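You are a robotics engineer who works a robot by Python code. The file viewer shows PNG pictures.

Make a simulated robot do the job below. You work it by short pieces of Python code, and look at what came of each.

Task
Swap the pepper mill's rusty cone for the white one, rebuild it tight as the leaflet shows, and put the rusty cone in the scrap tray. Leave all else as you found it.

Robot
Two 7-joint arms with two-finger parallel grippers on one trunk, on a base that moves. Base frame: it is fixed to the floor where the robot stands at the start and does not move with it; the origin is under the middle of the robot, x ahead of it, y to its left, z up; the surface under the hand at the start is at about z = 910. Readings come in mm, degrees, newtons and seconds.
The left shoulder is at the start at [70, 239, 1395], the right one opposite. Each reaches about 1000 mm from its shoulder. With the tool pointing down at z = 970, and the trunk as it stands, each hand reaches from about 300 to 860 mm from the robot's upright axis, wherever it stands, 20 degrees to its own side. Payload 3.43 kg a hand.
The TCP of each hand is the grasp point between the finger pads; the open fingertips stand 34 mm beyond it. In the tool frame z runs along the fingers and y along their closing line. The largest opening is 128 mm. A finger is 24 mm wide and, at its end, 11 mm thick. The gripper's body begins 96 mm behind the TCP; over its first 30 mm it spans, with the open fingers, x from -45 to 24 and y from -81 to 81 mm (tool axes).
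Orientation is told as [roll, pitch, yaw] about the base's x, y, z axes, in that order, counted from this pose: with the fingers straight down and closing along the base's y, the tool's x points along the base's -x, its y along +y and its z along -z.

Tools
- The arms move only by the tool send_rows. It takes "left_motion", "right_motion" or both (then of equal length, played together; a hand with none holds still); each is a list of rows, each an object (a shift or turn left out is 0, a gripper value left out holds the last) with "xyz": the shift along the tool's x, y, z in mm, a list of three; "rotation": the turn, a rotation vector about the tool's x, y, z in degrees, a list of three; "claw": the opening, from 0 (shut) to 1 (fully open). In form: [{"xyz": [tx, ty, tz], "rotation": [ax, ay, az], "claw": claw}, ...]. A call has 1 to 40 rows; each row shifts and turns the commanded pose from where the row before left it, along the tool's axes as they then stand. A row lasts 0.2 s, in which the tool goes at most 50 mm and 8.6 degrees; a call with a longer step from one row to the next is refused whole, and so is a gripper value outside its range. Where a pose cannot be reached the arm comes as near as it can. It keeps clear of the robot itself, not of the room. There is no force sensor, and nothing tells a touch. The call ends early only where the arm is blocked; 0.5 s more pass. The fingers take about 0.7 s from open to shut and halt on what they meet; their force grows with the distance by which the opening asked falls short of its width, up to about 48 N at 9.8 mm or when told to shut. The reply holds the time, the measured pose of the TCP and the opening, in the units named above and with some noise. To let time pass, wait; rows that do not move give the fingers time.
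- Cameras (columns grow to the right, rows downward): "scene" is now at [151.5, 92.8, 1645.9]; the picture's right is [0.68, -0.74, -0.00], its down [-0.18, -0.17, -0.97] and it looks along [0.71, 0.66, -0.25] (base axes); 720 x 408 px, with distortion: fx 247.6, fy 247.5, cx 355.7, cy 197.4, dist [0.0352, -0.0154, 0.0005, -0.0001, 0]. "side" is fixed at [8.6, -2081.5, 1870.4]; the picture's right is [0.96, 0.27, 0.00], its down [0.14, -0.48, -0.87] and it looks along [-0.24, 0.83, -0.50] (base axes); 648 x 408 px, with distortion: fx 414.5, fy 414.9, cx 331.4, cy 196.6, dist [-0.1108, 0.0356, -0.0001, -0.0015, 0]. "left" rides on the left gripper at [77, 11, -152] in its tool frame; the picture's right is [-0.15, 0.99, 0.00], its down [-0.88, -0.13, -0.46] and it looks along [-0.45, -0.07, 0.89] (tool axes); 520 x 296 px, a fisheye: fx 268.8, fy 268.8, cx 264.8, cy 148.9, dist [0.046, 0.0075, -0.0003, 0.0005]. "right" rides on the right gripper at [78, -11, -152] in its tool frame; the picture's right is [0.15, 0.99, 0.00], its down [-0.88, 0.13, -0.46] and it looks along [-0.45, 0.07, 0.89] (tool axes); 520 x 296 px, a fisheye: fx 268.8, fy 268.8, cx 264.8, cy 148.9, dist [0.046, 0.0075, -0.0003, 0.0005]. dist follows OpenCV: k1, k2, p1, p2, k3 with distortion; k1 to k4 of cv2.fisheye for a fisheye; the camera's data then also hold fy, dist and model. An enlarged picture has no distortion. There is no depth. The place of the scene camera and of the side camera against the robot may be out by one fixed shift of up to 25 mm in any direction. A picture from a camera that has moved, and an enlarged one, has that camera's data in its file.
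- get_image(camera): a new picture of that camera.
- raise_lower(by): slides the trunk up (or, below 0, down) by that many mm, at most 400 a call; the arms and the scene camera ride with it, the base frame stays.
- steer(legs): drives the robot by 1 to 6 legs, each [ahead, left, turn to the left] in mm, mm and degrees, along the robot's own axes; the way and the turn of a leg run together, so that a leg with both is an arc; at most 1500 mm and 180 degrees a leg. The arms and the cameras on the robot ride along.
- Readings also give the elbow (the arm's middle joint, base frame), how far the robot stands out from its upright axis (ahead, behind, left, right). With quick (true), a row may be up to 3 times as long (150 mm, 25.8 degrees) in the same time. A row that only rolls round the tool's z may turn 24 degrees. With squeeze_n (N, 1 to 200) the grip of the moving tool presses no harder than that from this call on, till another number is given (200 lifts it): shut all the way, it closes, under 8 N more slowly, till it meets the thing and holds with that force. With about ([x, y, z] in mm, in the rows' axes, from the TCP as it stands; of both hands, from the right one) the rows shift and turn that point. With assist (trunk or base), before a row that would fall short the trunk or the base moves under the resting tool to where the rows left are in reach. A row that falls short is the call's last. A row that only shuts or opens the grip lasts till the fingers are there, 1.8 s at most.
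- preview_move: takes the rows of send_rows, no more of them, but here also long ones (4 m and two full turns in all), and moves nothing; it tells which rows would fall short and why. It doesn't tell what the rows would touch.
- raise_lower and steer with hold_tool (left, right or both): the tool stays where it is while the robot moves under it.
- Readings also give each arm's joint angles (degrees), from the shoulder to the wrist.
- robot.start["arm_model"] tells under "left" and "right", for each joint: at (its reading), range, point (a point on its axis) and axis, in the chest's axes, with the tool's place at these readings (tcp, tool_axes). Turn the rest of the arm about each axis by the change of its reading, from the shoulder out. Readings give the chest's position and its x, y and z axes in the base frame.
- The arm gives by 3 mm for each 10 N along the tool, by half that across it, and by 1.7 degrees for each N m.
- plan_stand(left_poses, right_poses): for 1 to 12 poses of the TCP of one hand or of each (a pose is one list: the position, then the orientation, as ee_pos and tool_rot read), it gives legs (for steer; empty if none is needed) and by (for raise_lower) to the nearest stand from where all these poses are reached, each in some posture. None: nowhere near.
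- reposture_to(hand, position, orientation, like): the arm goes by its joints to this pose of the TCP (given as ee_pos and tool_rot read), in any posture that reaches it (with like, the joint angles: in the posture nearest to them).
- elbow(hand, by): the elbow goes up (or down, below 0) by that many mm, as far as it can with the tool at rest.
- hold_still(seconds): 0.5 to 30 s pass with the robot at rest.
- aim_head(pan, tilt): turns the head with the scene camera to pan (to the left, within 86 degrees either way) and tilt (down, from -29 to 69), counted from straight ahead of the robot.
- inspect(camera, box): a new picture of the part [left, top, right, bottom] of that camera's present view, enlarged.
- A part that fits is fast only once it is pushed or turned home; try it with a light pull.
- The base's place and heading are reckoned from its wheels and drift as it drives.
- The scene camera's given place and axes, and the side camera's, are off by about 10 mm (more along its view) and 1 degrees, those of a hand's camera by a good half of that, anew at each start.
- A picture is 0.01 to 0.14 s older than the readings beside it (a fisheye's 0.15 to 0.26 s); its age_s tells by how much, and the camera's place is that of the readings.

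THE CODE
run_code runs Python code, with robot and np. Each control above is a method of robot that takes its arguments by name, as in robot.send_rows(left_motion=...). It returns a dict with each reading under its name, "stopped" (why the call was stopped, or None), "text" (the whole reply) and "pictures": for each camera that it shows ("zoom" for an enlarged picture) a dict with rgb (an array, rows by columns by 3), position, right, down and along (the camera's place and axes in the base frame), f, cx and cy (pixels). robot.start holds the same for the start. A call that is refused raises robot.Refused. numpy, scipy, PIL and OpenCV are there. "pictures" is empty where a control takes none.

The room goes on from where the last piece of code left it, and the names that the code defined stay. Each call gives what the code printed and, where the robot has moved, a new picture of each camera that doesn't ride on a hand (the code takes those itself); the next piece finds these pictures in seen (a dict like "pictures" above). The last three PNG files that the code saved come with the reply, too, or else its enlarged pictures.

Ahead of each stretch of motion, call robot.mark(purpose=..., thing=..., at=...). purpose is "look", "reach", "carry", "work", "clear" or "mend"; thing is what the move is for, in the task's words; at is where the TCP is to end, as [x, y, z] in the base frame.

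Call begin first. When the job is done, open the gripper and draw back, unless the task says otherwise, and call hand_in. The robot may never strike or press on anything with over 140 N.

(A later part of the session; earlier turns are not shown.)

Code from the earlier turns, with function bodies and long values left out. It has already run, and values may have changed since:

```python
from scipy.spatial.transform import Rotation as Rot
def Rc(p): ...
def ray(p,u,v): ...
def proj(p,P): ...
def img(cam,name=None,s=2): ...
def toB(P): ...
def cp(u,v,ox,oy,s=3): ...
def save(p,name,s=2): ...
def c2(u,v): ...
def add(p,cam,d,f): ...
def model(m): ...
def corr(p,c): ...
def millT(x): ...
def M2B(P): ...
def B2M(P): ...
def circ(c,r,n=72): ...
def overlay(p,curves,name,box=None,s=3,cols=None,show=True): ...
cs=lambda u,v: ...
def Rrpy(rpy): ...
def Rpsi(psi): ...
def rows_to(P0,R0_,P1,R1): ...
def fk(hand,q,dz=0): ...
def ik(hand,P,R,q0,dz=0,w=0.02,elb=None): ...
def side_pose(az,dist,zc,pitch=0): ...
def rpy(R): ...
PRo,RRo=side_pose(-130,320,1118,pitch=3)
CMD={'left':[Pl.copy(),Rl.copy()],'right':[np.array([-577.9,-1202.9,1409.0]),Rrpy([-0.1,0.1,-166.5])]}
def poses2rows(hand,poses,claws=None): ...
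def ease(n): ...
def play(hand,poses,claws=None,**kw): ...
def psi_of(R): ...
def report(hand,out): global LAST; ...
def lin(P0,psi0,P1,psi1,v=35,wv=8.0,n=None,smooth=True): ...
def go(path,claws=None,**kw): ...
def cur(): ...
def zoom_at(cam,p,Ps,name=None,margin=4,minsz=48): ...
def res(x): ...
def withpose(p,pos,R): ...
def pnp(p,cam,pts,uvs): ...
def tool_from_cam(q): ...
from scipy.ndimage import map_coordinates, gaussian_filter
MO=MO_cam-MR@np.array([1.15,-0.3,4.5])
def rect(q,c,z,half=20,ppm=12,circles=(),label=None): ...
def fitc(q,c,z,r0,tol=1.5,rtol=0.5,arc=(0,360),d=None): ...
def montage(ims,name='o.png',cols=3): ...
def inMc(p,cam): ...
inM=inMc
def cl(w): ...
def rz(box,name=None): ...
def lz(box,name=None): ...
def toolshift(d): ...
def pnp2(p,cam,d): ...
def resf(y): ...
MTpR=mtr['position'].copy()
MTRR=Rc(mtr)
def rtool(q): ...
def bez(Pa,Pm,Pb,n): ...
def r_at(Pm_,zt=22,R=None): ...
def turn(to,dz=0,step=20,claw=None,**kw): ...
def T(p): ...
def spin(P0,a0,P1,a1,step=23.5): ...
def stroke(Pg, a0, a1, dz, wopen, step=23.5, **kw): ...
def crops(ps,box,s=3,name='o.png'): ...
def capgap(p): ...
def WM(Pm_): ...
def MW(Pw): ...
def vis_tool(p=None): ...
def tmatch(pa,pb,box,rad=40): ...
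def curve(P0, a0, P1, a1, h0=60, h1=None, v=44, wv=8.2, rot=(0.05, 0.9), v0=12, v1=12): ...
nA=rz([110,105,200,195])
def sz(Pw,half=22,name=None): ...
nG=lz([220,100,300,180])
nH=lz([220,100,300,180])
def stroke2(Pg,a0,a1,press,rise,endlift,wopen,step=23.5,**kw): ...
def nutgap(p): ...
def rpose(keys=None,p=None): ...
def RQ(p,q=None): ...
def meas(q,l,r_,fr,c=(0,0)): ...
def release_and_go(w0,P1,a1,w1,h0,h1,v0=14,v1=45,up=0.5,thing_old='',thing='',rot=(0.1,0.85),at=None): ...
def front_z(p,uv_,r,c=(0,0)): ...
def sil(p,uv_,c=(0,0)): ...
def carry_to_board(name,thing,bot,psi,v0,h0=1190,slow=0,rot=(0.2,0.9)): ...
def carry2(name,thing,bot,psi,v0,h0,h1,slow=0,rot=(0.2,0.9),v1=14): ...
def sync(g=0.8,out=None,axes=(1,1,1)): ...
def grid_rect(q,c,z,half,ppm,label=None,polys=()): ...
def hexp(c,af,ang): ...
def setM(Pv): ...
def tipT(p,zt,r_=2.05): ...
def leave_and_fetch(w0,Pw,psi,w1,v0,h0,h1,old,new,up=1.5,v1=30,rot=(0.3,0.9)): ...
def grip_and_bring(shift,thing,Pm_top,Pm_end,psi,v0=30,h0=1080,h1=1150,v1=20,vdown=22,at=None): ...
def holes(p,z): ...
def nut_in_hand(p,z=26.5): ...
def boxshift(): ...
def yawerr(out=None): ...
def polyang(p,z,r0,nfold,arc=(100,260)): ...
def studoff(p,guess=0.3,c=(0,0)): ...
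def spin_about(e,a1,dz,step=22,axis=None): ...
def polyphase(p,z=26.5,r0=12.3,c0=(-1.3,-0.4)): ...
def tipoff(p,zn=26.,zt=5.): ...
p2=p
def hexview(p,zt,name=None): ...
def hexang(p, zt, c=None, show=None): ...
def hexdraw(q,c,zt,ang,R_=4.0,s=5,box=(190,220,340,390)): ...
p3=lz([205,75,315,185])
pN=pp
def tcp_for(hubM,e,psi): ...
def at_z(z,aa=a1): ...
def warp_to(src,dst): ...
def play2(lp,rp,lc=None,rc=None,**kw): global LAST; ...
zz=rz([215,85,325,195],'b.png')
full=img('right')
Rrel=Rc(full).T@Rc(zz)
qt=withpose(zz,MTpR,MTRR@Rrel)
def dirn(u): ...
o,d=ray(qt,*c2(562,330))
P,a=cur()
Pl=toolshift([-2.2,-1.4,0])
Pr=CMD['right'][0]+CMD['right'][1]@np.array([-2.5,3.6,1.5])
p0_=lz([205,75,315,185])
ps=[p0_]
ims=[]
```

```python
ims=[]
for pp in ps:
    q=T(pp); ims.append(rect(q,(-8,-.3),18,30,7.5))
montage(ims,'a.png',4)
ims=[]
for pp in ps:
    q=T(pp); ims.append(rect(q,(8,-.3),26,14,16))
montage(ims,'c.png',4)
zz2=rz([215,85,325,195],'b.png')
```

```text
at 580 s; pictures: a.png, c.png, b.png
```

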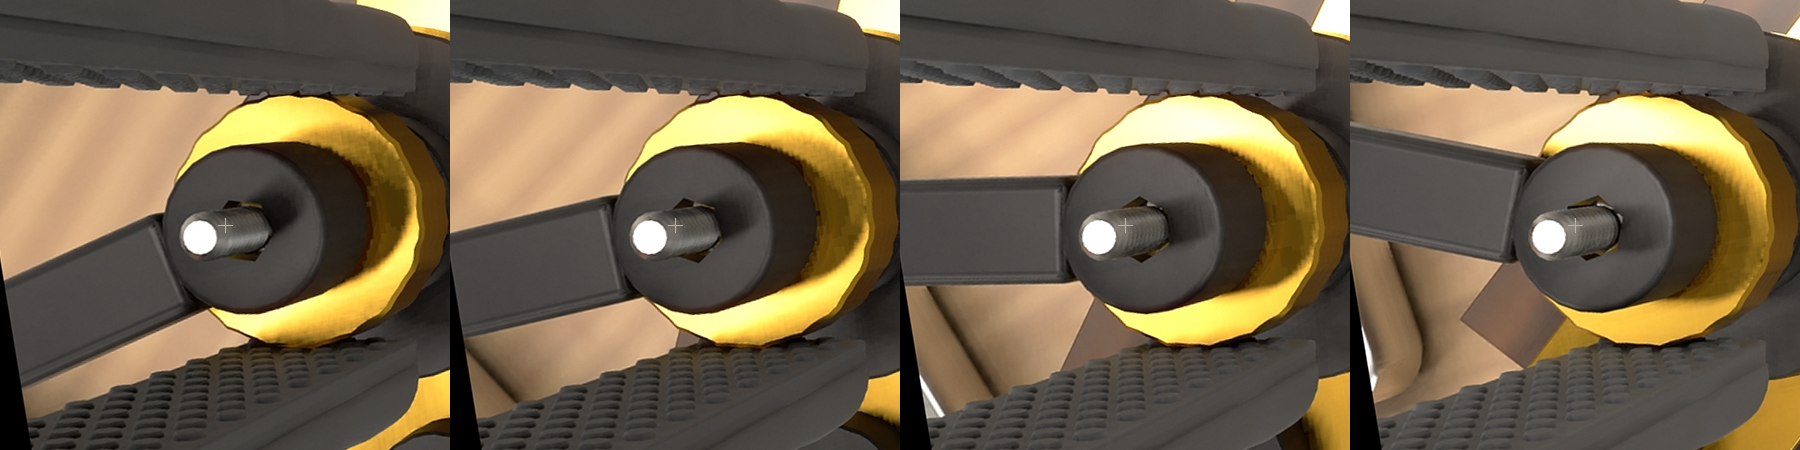

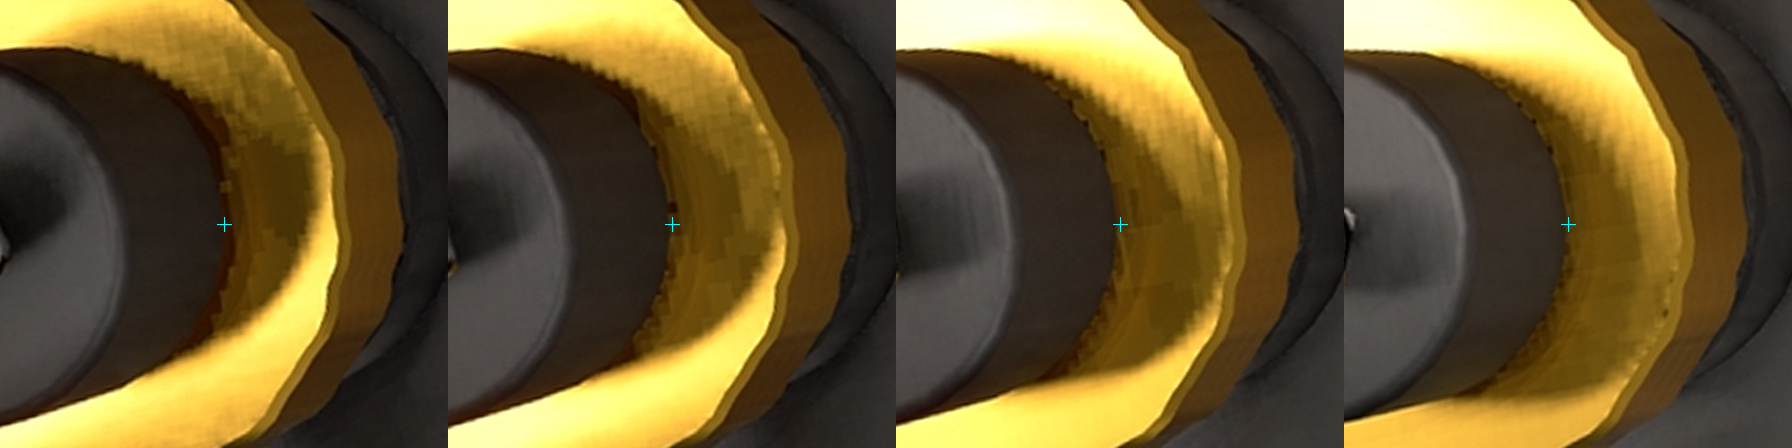

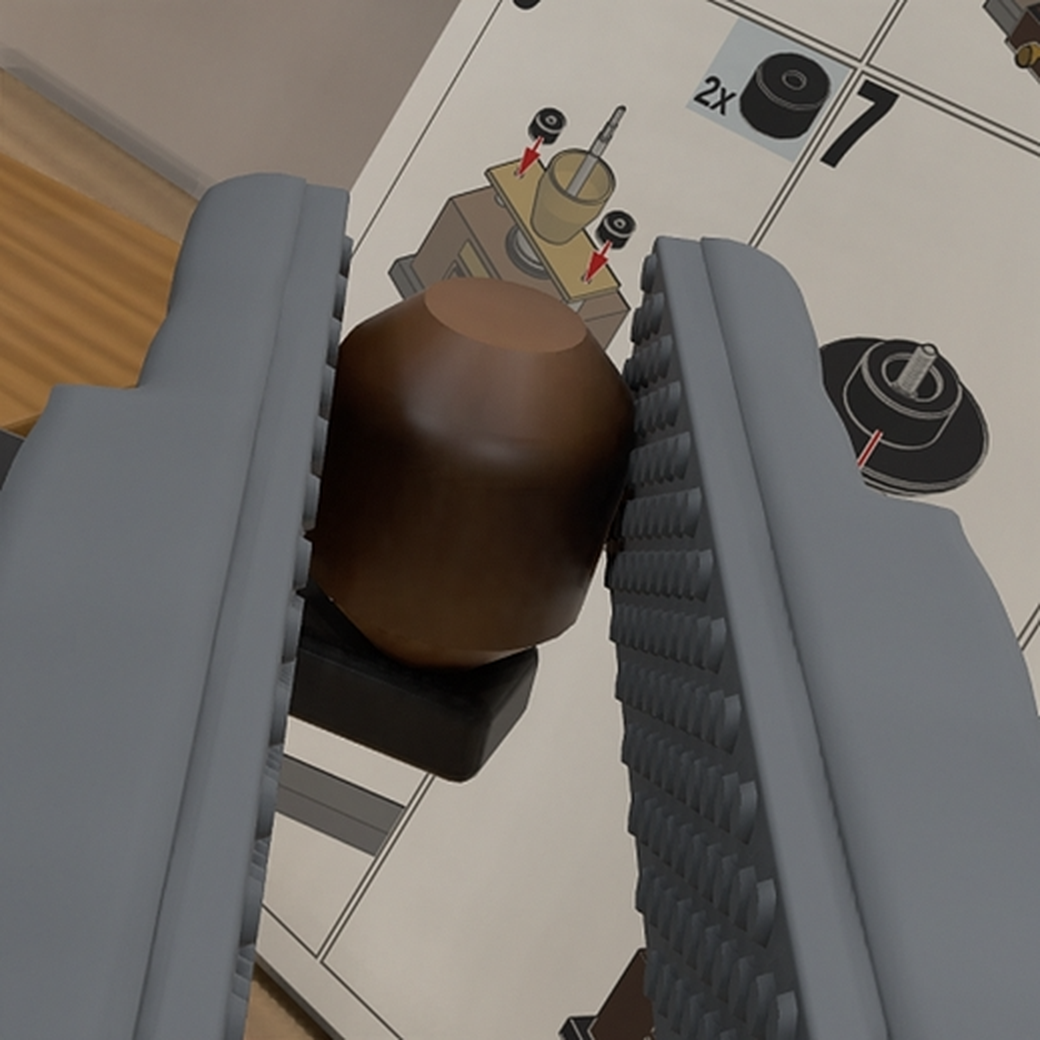

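```python
ps2=[ps[-1]]
for k in range(2):
    go(spin_about((-2.2,0),cur()[1]-9,0,step=9)); ps2.append(lz([205,75,315,185])); print('psi',cur()[1],'lag',round(yawerr(),2),B2M(LAST['right_ee_pos']))
    if yawerr()<-1.0: break
montage([rect(T(pp),(-8,-.3),18,30,10) for pp in ps2],'a.png',4)
montage([rect(T(pp),(-2,-.4),10,6,46) for pp in ps2],'b.png',4)
```

```text
t=580.2 W=[ 589.71  -52.85 1055.4 ] M=[ -0.92   1.12 122.01] err=[0.29 1.   0.01] rerr=[ 0.4  0.2 -0.5] w=34.9 q=[  94.    6. -110.   87.   95.  -71.   -2.]
["left joints allow a turn about the tool's z of: [170.0, -190.0]"]
psi -82.0 lag -0.5 [ 59.99  70.96 129.91]
t=580.9 W=[ 590.05  -53.14 1055.4 ] M=[ -0.88   1.56 122.01] err=[0.29 0.7  0.01] rerr=[ 0.5  0.3 -0.3] w=34.9 q=[  94.    6. -110.   87.   95.  -71.  -11.]
["left joints allow a turn about the tool's z of: [160.0, -200.0]"]
psi -91.0 lag -0.3 [ 60.14  71.12 129.71]
at 581 s; pictures: scene, side, a.png, b.png
```

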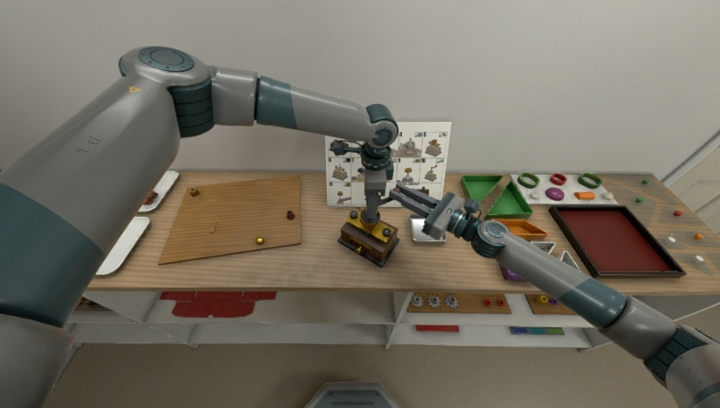

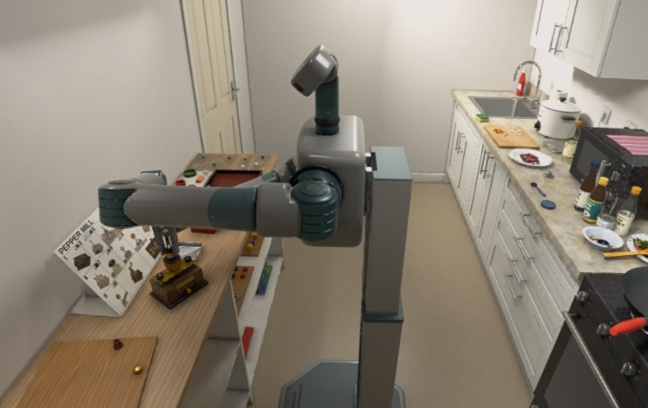

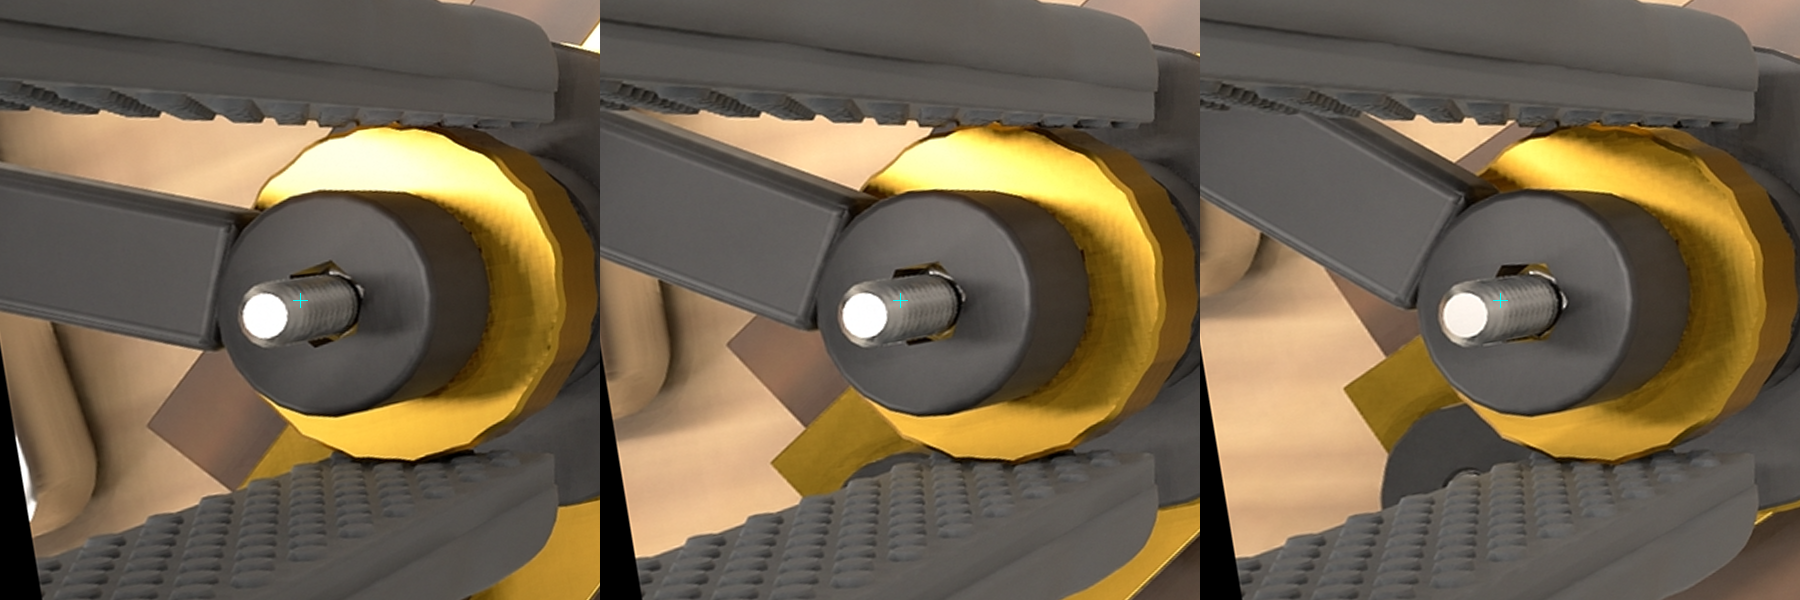

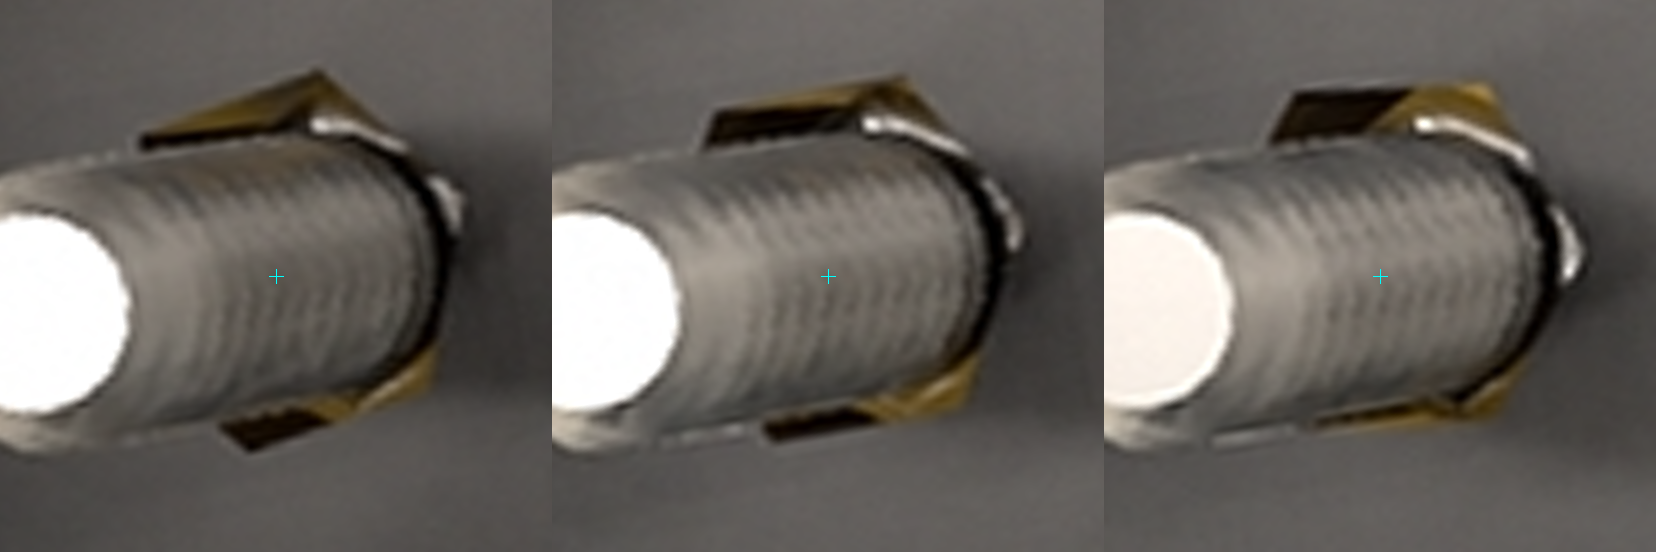

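```python
P,a=cur(); axis=P+Rpsi(a)@np.array([-2.0,0,0]); print(B2M(axis),B2M(P))
Pg=np.r_[axis[:2],MO[2]+122.0]
stroke(Pg,-34,-46,0,42,step=18)
ps3=[lz([205,75,315,185])]; print('lag',yawerr(), fitc(T(ps3[0]),(-.8,-.3),26,17.3,tol=2.5,rtol=0))
for k in range(3):
    if yawerr()<-1.0: break
    turn(cur()[1]-11,0,step=11); ps3.append(lz([205,75,315,185])); print('psi',cur()[1],'lag',round(yawerr(),2),B2M(LAST['right_ee_pos']))
montage([rect(T(pp),(-8,-.3),18,30,7.5) for pp in ps3],'a.png',4)
montage([rect(T(pp),(-1,-.4),10,6,36) for pp in ps3],'b.png',4)
```

```text
[  1.54   2.8  122.  ] [ -0.14   1.71 122.  ]
t=583.7 W=[ 590.48  -55.19 1057.3 ] M=[  0.59   3.06 123.91] err=[0.75 0.64 1.91] rerr=[ 0.   0.1 -0.2] w=32.3 q=[  94.    6. -111.   87.   96.  -70.   34.]
["left joints allow a turn about the tool's z of: [200.0, -140.0]"]
lag -0.19999994923041478 [ 0.86 -0.39 17.3 ]
t=584.4 W=[ 590.5   -55.51 1057.3 ] M=[  0.84   3.26 123.91] err=[0.78 0.32 1.91] rerr=[ 0.4  0.3 -0.5] w=32.3 q=[  94.    6. -111.   87.   96.  -70.   23.]
["left joints allow a turn about the tool's z of: [190.0, -150.0]"]
psi -57.0 lag -0.5 [ 58.21  71.15 129.51]
t=585.2 W=[ 590.14  -55.73 1055.  ] M=[  1.22   3.09 121.61] err=[ 0.41  0.1  -0.39] rerr=[ 0.3  0.2 -0.3] w=32.3 q=[  94.    6. -110.   87.   95.  -70.   12.]
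["left joints allow a turn about the tool's z of: [180.0, -160.0]"]
psi -68.0 lag -0.3 [ 58.28  70.97 129.81]
t=586.1 W=[ 590.31  -55.87 1055.  ] M=[  1.25   3.31 121.61] err=[ 0.59 -0.04 -0.39] rerr=[ 0.7  0.5 -0.1] w=32.3 q=[  93.    6. -109.   87.   95.  -71.    1.]
["left joints allow a turn about the tool's z of: [170.0, -170.0]"]
psi -79.0 lag -0.1 [ 58.04  71.31 129.81]
at 586 s; pictures: scene, side, a.png, b.png
```

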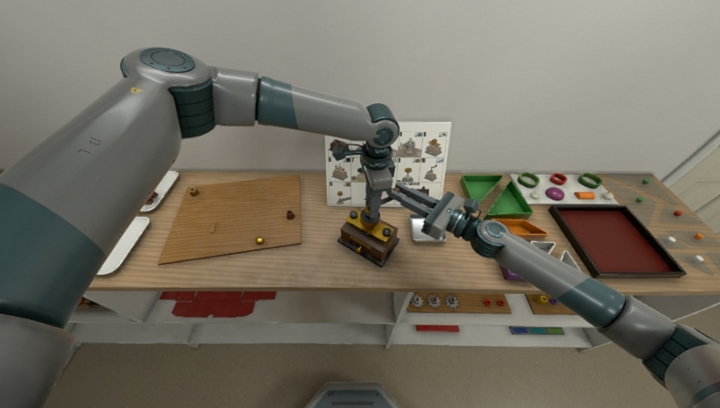

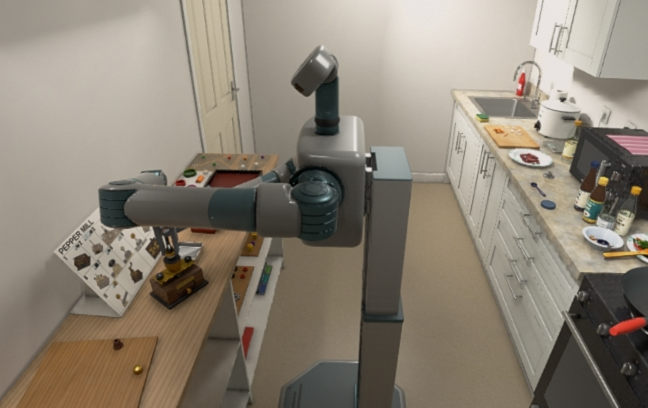

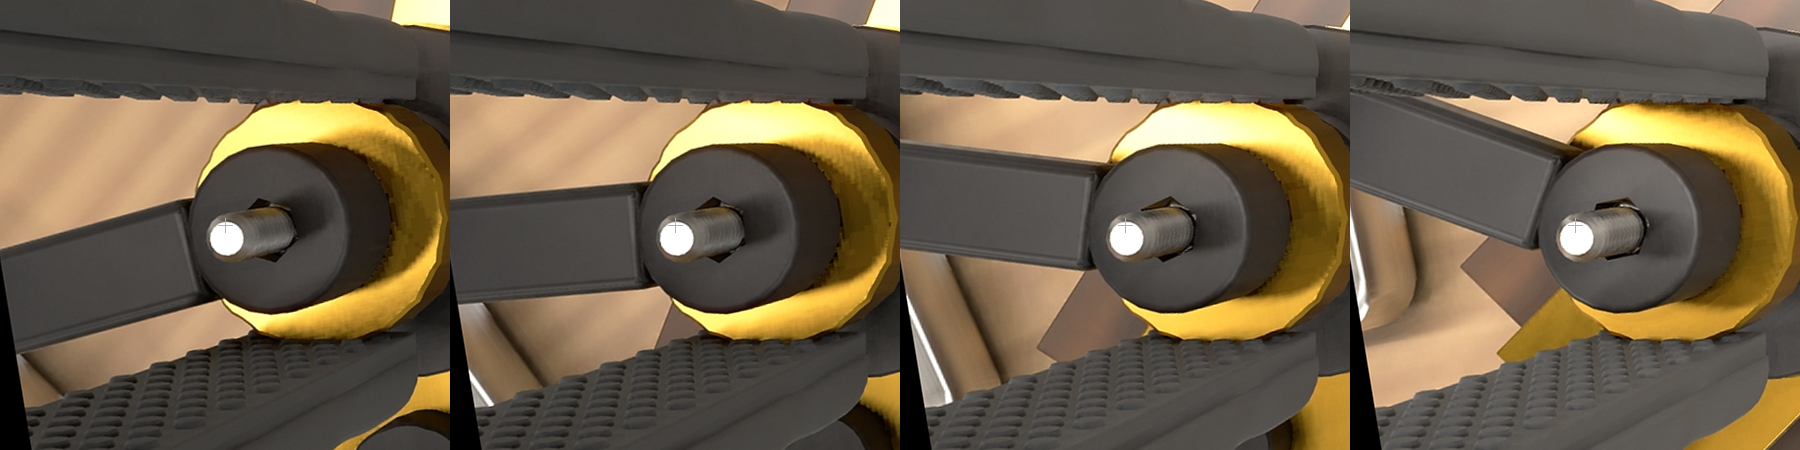

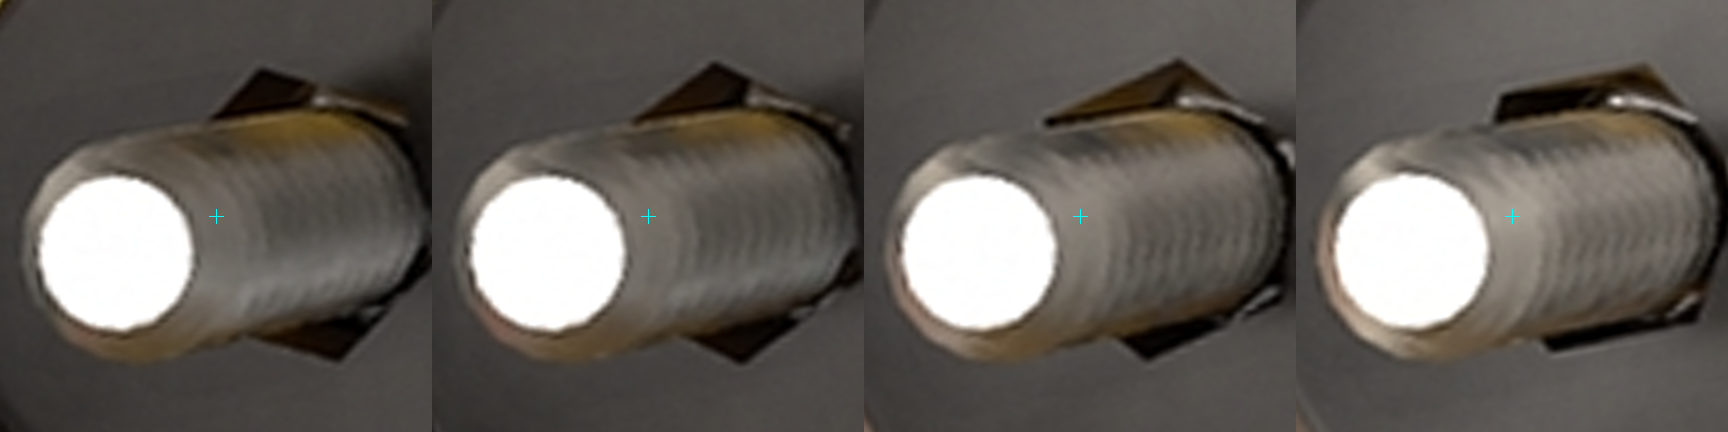

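```python
full=img('right'); qq=inM(full,'right'); u=proj(qq,np.array([[0,0,97.]]))[0]; print(u, qq['position'])
zN=rz([u[0]-30,u[1]-30,u[0]+30,u[1]+30],'a.png')
print(nA['position'],nA['f'],zN['f'],inM(nA,'right')['position'])
save(nA,'b.png')
for nm,L in (('ps',ps),('ps2',ps2),('ps3',ps3)):
    for pp in L:
        q=T(pp); n=fitc(q,(-.8,-.3),26,17.3,tol=2.5,rtol=0); t=fitc(q,n[:2]+[-0.5,0],1,2.05,tol=2.0,rtol=0); print(nm,n[:2],t[:2]-n[:2])
for nm,pp in (('nG',nG),('nH',nH),('pN',pN),('p3',p3),('p2',p2)):
    q=T(pp); n=fitc(q,(-.5,-.3),26,17.3,tol=2.5,rtol=0.5); t=fitc(q,n[:2]+[-0.5,0],1,2.05,tol=2.0,rtol=0); print(nm,n,t[:2]-n[:2])
```

```text
[169.71 131.18] [198.77  45.91 203.23]
[ -808.6 -1005.9  1147.4] 1308.2 1939.9 [160.87  54.13 204.4 ]
ps [-2.23 -0.24] [-0.28 -0.28]
ps [-2.22 -0.25] [-0.31 -0.26]
ps [-2.32 -0.25] [-0.31 -0.24]
ps [-2.3  -0.28] [-0.35 -0.18]
ps2 [-2.3  -0.28] [-0.35 -0.18]
ps2 [-2.35 -0.26] [-0.33 -0.16]
ps2 [-2.37 -0.3 ] [-0.27 -0.1 ]
ps3 [ 0.86 -0.39] [-0.17 -0.27]
ps3 [ 0.9  -0.34] [-0.21 -0.32]
ps3 [ 0.9  -0.33] [-0.24 -0.32]
ps3 [ 0.84 -0.23] [-0.16 -0.38]
nG [-0.25 -0.43 17.97] [-0.3  -0.11]
nH [-0.19 -0.08 17.86] [-0.29 -0.45]
pN [-0.93 -0.29 17.91] [-0.28  0.05]
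p3 [-0.89 -0.26 17.86] [-0.42  0.07]
p2 [ 0.79 -0.21 17.82] [-0.03 -0.09]
at 586 s; pictures: a.png, b.png
```

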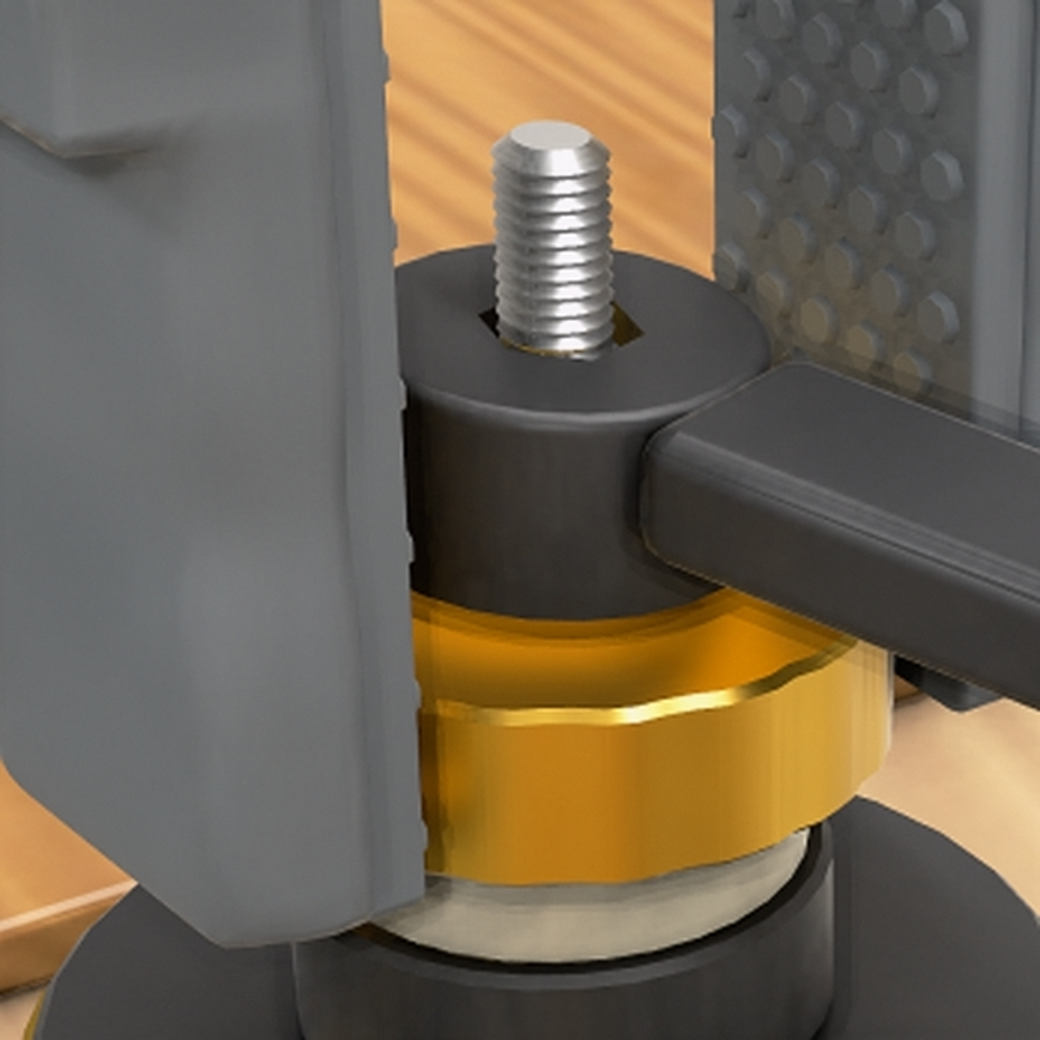

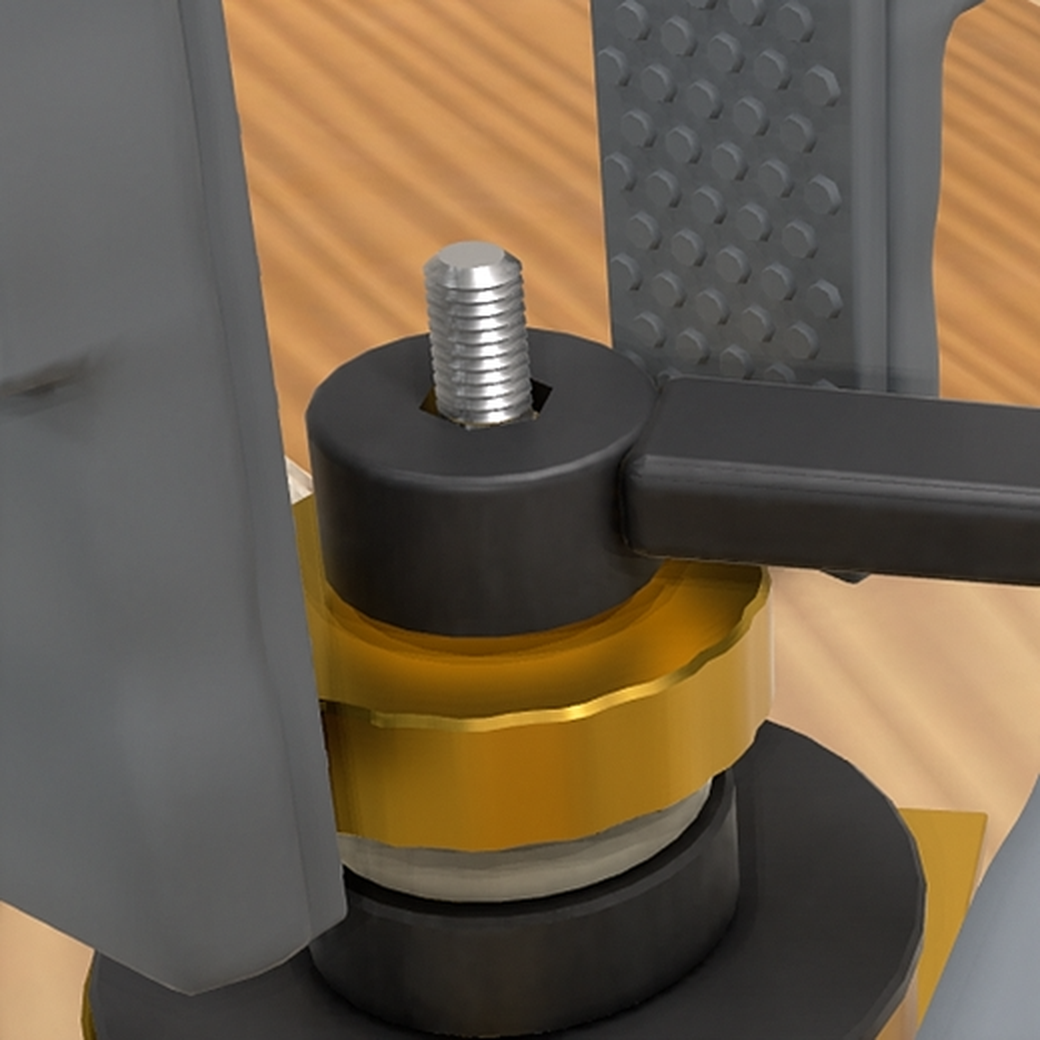

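```python
P,a=cur(); P1=M2B(B2M(P)+[-0.9,-1.5,0])
go([(P1,-85),(P1,-92)]); print('lag',round(yawerr(),2),B2M(LAST['right_ee_pos']),B2M(CMD['right'][0]))
for k in range(3):
    o=robot.get_image(camera='left'); print([kk for kk in o.keys()][:0],round(Rot.from_matrix(CMD['left'][1].T@Rrpy(o['left_tool_rot'])).as_rotvec(degrees=True)[2],2) if 'left_tool_rot' in o else None)
pp=lz([205,75,315,185]); montage([rect(T(x),(-2,-.3),26,26,15) for x in (ps3[-1],pp)],'a.png',2)
```

```text
t=587.0 W=[ 587.94  -53.35 1055.8 ] M=[  0.48  -0.07 122.41] err=[-1.04  0.9   0.41] rerr=[0.7 0.  0. ] w=32.3 q=[  94.    6. -110.   87.   96.  -71.  -12.]
["left joints allow a turn about the tool's z of: [160.0, -200.0]"]
lag 0.0 [ 57.62  70.72 129.81] [ 57.35  72.15 128.22]
[] None
[] None
[] None
at 587 s; pictures: scene, side, a.png
```

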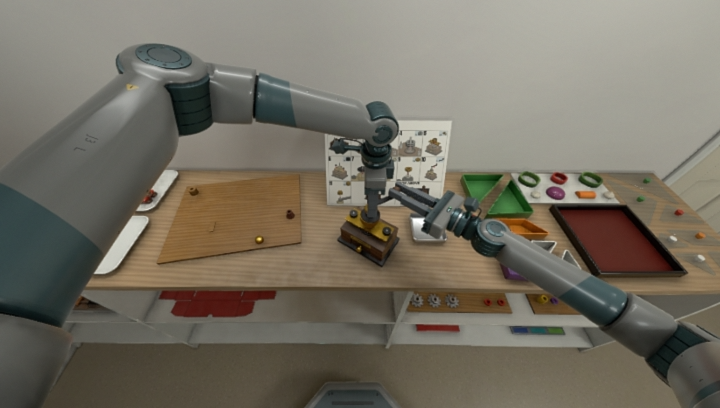

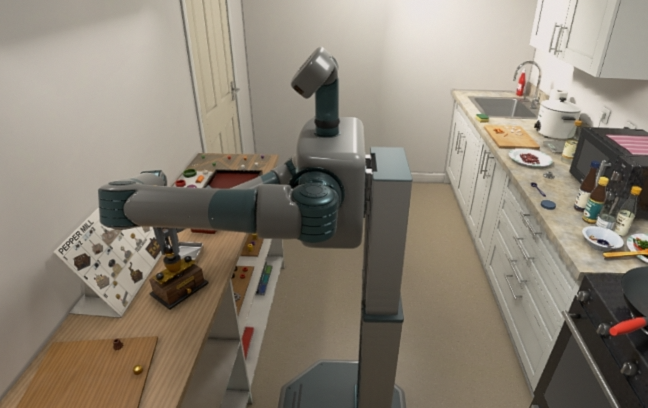

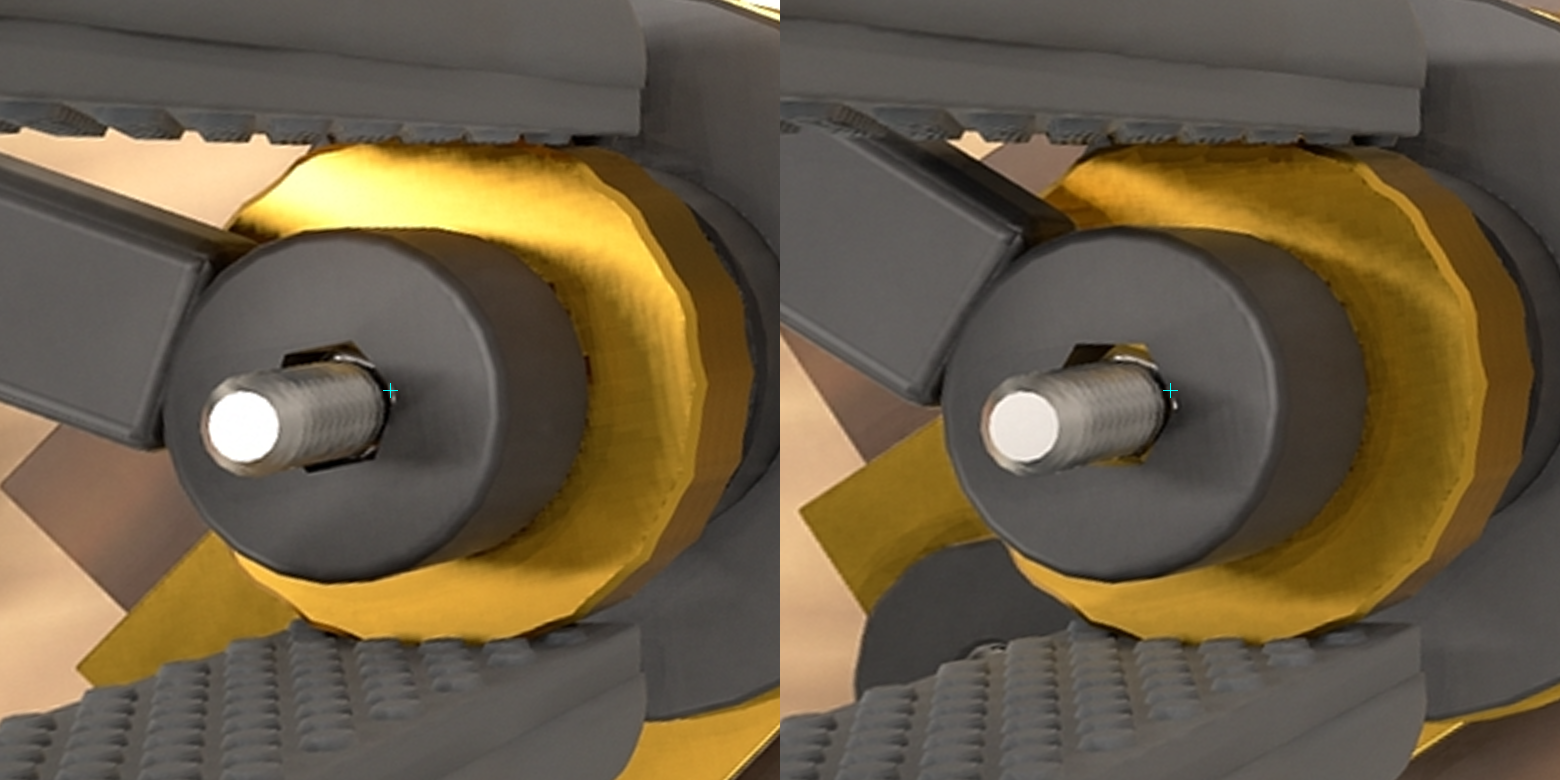

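```python
Pg=M2B([0.3,1.1,122.3])
stroke(Pg,-32,-52,0,42,step=20)
ps4=[lz([205,75,315,185])]; print('lag',round(yawerr(),2), fitc(T(ps4[0]),(0,-.3),26,17.3,tol=2.5,rtol=0),B2M(LAST['right_ee_pos']))
for k in range(3):
    if yawerr()<-1.0: break
    turn(cur()[1]-13,0,step=13); ps4.append(lz([205,75,315,185])); print('psi',cur()[1],'lag',round(yawerr(),2),B2M(LAST['right_ee_pos']))
montage([rect(T(pp),(-4,-.3),22,26,8.5) for pp in ps4],'a.png',4)
zN2=rz([u[0]-30,u[1]-30,u[0]+30,u[1]+30]); crops([zN,zN2],(180,40,470,520),2,'b.png')
```

```text
t=589.8 W=[ 588.87  -54.19 1056.8 ] M=[  0.66   1.17 123.41] err=[-0.14 -0.33  1.11] rerr=[ 0.1  0.4 -0.4] w=35.0 q=[  95.    5. -111.   88.   96.  -70.   28.]
["left joints allow a turn about the tool's z of: [200.0, -160.0]"]
lag -0.4 [-0.29 -0.35 17.3 ] [ 57.8   71.11 129.81]
t=590.5 W=[ 588.96  -53.8  1056.8 ] M=[  0.28   1.03 123.41] err=[-0.05  0.06  1.11] rerr=[-0.  -0.1 -0.4] w=35.0 q=[  94.    6. -110.   88.   95.  -70.   16.]
["left joints allow a turn about the tool's z of: [180.0, -160.0]"]
psi -65.0 lag -0.4 [ 58.68  72.18 129.31]
t=591.3 W=[ 588.7   -53.63 1056.8 ] M=[  0.29   0.71 123.41] err=[-0.32  0.22  1.11] rerr=[ 0.2 -0.3 -0.2] w=35.0 q=[  94.    6. -110.   88.   95.  -70.    2.]
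["left joints allow a turn about the tool's z of: [170.0, -170.0]"]
psi -78.0 lag -0.2 [ 58.36  72.17 129.41]
t=592.0 W=[ 589.98  -53.01 1056.4 ] M=[ -0.94   1.43 123.01] err=[0.96 0.84 0.71] rerr=[ 0.3 -0.4 -0.1] w=35.0 q=[  94.    6. -110.   88.   95.  -71.  -11.]
["left joints allow a turn about the tool's z of: [160.0, -200.0]"]
psi -91.0 lag -0.1 [ 58.34  71.95 129.31]
at 592 s; pictures: scene, side, a.png, b.png
```

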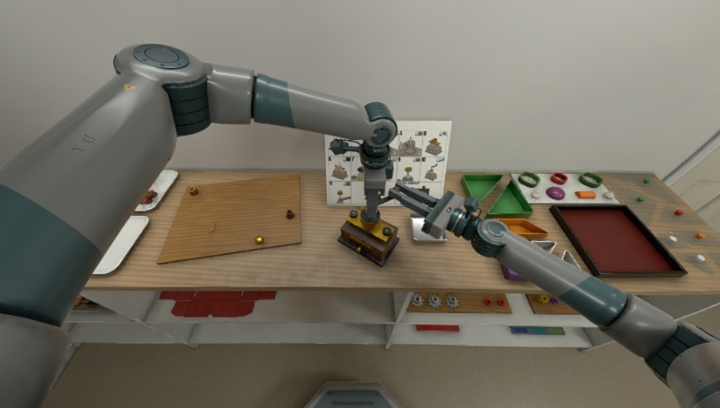

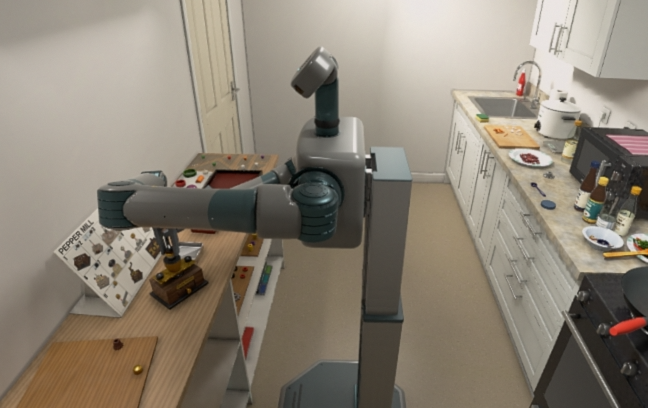

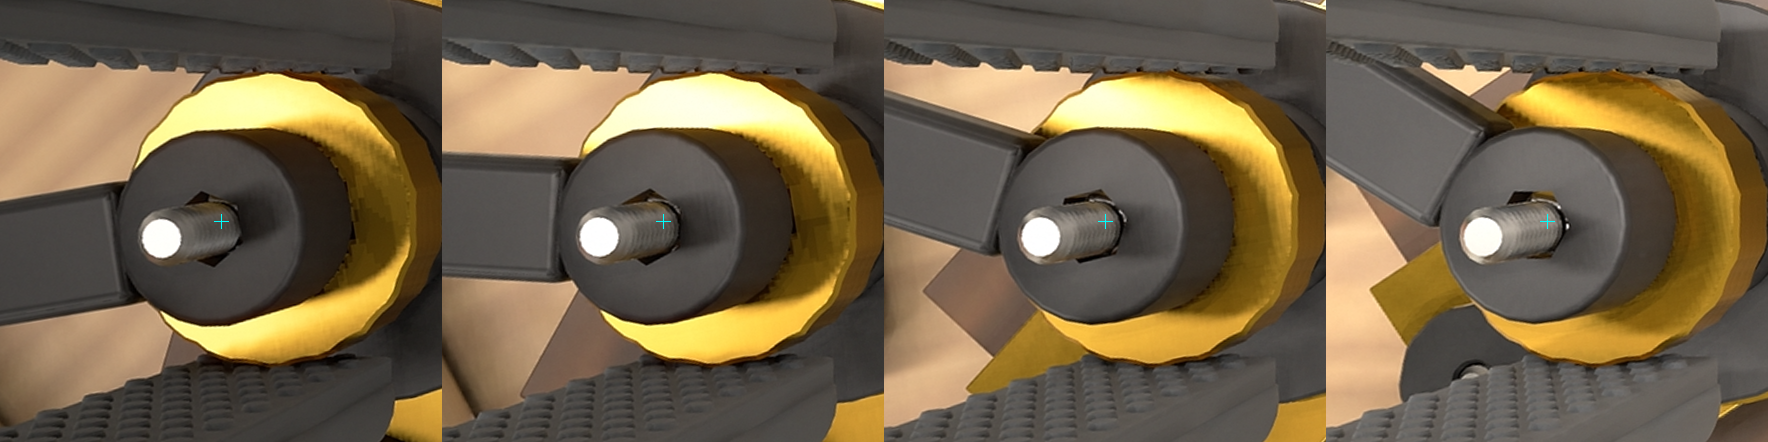

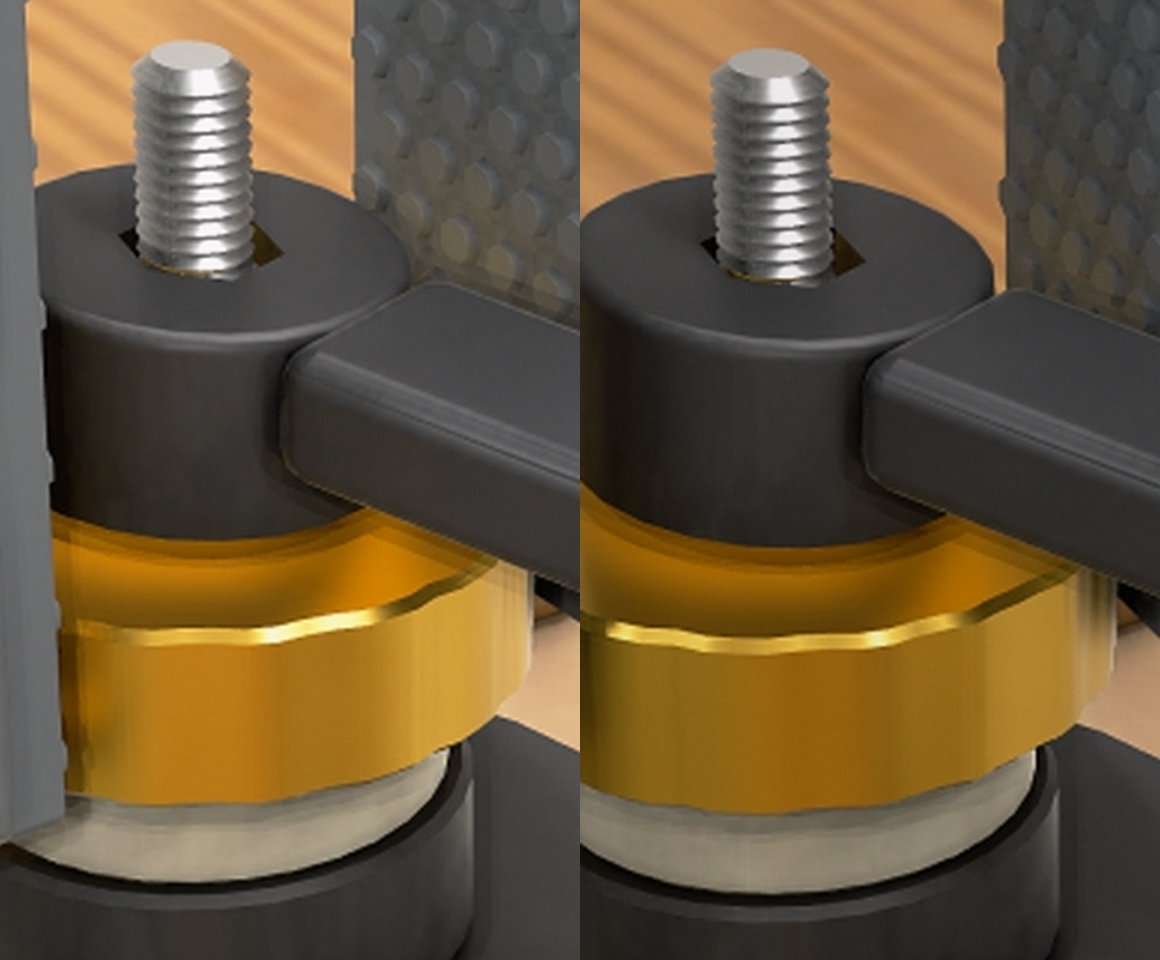

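```python
def edge_y(p,xs,yf,half=6,sign=1,ch=None):
    im=gaussian_filter(p['rgb'].astype(float),(0.6,1.0,0)); g=im.mean(2) if ch is None else im@np.array(ch,float); out=[]
    for x in xs:
        y0=int(round(yf(x))); d=sign*np.diff(g[y0-half:y0+half+1,x]); k=int(np.clip(np.argmax(d),1,len(d)-2))
        a,b,c=d[k-1:k+2]; out.append(y0-half+k+0.5+(0.5*(a-c)/(a-2*b+c) if a-2*b+c else 0))
    return np.array(out)
d_tip=tmatch(zN,zN2,(243,55,310,130),15); d_hub=tmatch(zN,zN2,(300,120,390,230),15); d_hb=tmatch(zN,zN2,(230,290,330,318),15); print(d_tip,d_hub,d_hb)
xs=np.arange(218,400,2)
import matplotlib; matplotlib.use('Agg')
```

```text
(array([-0.88,  4.  ], dtype=float32), 0.9800629615783691) (array([-0.89,  3.79], dtype=float32), 0.7038019299507141) (array([-1.36,  3.44], dtype=float32), 0.9800093770027161)
Traceback (most recent call last):
  File "code156", line 9, in <module>
    import matplotlib; matplotlib.use('Agg')
    ^^^^^^^^^^^^^^^^^
ModuleNotFoundError: No module named 'matplotlib'
at 592 s; pictures: none, as the robot has not moved
```

```python
xs=np.arange(220,392,3)
pts=np.array([(425,875),(555,882),(640,880),(740,855),(790,838)])/2
f1=np.poly1d(np.polyfit(pts[:,0],pts[:,1],2))
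e1=edge_y(zN,xs,f1,6,1,(-1,0,1)); e2=edge_y(zN2,xs-1,lambda x:f1(x)+4,6,1,(-1,0,1))
print(np.round(e2-e1,1),np.mean(e2-e1))
pts=np.array([(430,940),(480,955),(560,962),(680,945),(770,895)])/2; f2=np.poly1d(np.polyfit(pts[:,0],pts[:,1],2)); xb=np.arange(225,360,4)
b1=edge_y(zN,xb,f2,6,-1); b2_=edge_y(zN2,xb-1,lambda x:f2(x)+5,6,-1); print(np.round(b2_-b1,1),np.mean(b2_-b1))
print('lid',tmatch(zN,zN2,(420,390,500,470),15),'board',tmatch(zN,zN2,(215,0,330,50),15))
for nm,L in (('ps4',ps4),):
    for pp in L:
        q=T(pp); n=fitc(q,(-.8,-.3),26,17.3,tol=2.5,rtol=0); t=fitc(q,n[:2]+[-0.5,0],1,2.05,tol=2.0,rtol=0); print(nm,n[:2],t[:2]-n[:2])
montage([rect(T(x),(0,-.3),26,22,13) for x in (nG,nH,ps4[1])],'a.png',3)
```

```text
[4.8 4.5 4.3 4.1 3.7 3.4 3.4 3.3 3.6 3.7 3.7 3.7 3.8 4.  4.2 4.5 4.9 5.4 5.6 5.7 5.3 4.8 4.6 4.3 3.7 3.2 2.9 2.7 2.6 2.5 2.5 2.8 3.2 3.6 4.  4.6 4.9 5.3 5.4
 5.8 5.4 5.3 4.6 4.2 3.9 3.2 2.9 2.7 2.5 2.7 3.1 3.3 4.  4.1 3.7 3.1 2.6 2.8] 3.9071742652179484
[4.8 5.3 5.3 5.  5.3 4.8 5.6 5.3 5.2 5.1 5.3 5.4 5.8 5.9 5.8 5.4 5.6 5.7 6.  5.9 6.  6.1 6.1 6.1 6.2 6.4 6.2 6.3 6.6 6.9 6.7 6.4 6.9 7. ] 5.8275049504032586
lid (array([1.03, 3.99], dtype=float32), 0.9967766404151917) board (array([0.02, 3.02], dtype=float32), 0.9845398664474487)
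ps4 [-0.29 -0.36] [-0.1  -0.21]
ps4 [-0.55 -0.32] [-0.3  -0.09]
ps4 [-0.63 -0.33] [-0.26 -0.06]
ps4 [-0.7  -0.34] [-0.17 -0.06]
at 592 s; pictures: a.png
```

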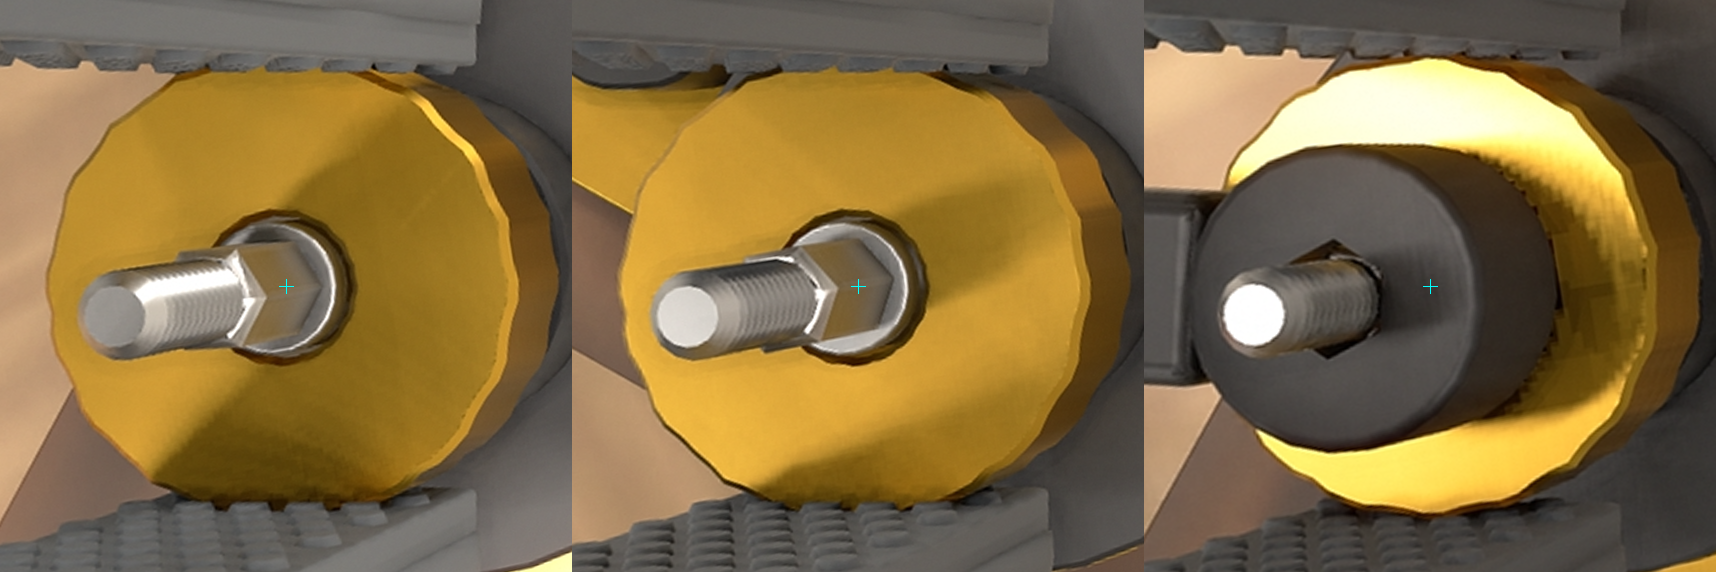

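```python
ims=[]
for pp in ps4+ps3:
    q=T(pp); h=fitc(q,(-.3,-.4),10,10.4,tol=2.5,rtol=0.2); im=rect(q,h[:2]+[0.5,0],10,5.5,40); ims.append(np.clip((im/255.)**0.65*300,0,255).astype(np.uint8))
montage(ims,'a.png',4)
u2=proj(inM(img('right'),'right'),np.array([[0,0,114.]]))[0]
zH=rz([u2[0]-22,u2[1]-22,u2[0]+22,u2[1]+22],'b.png')
```

```text
at 592 s; pictures: a.png, b.png
```

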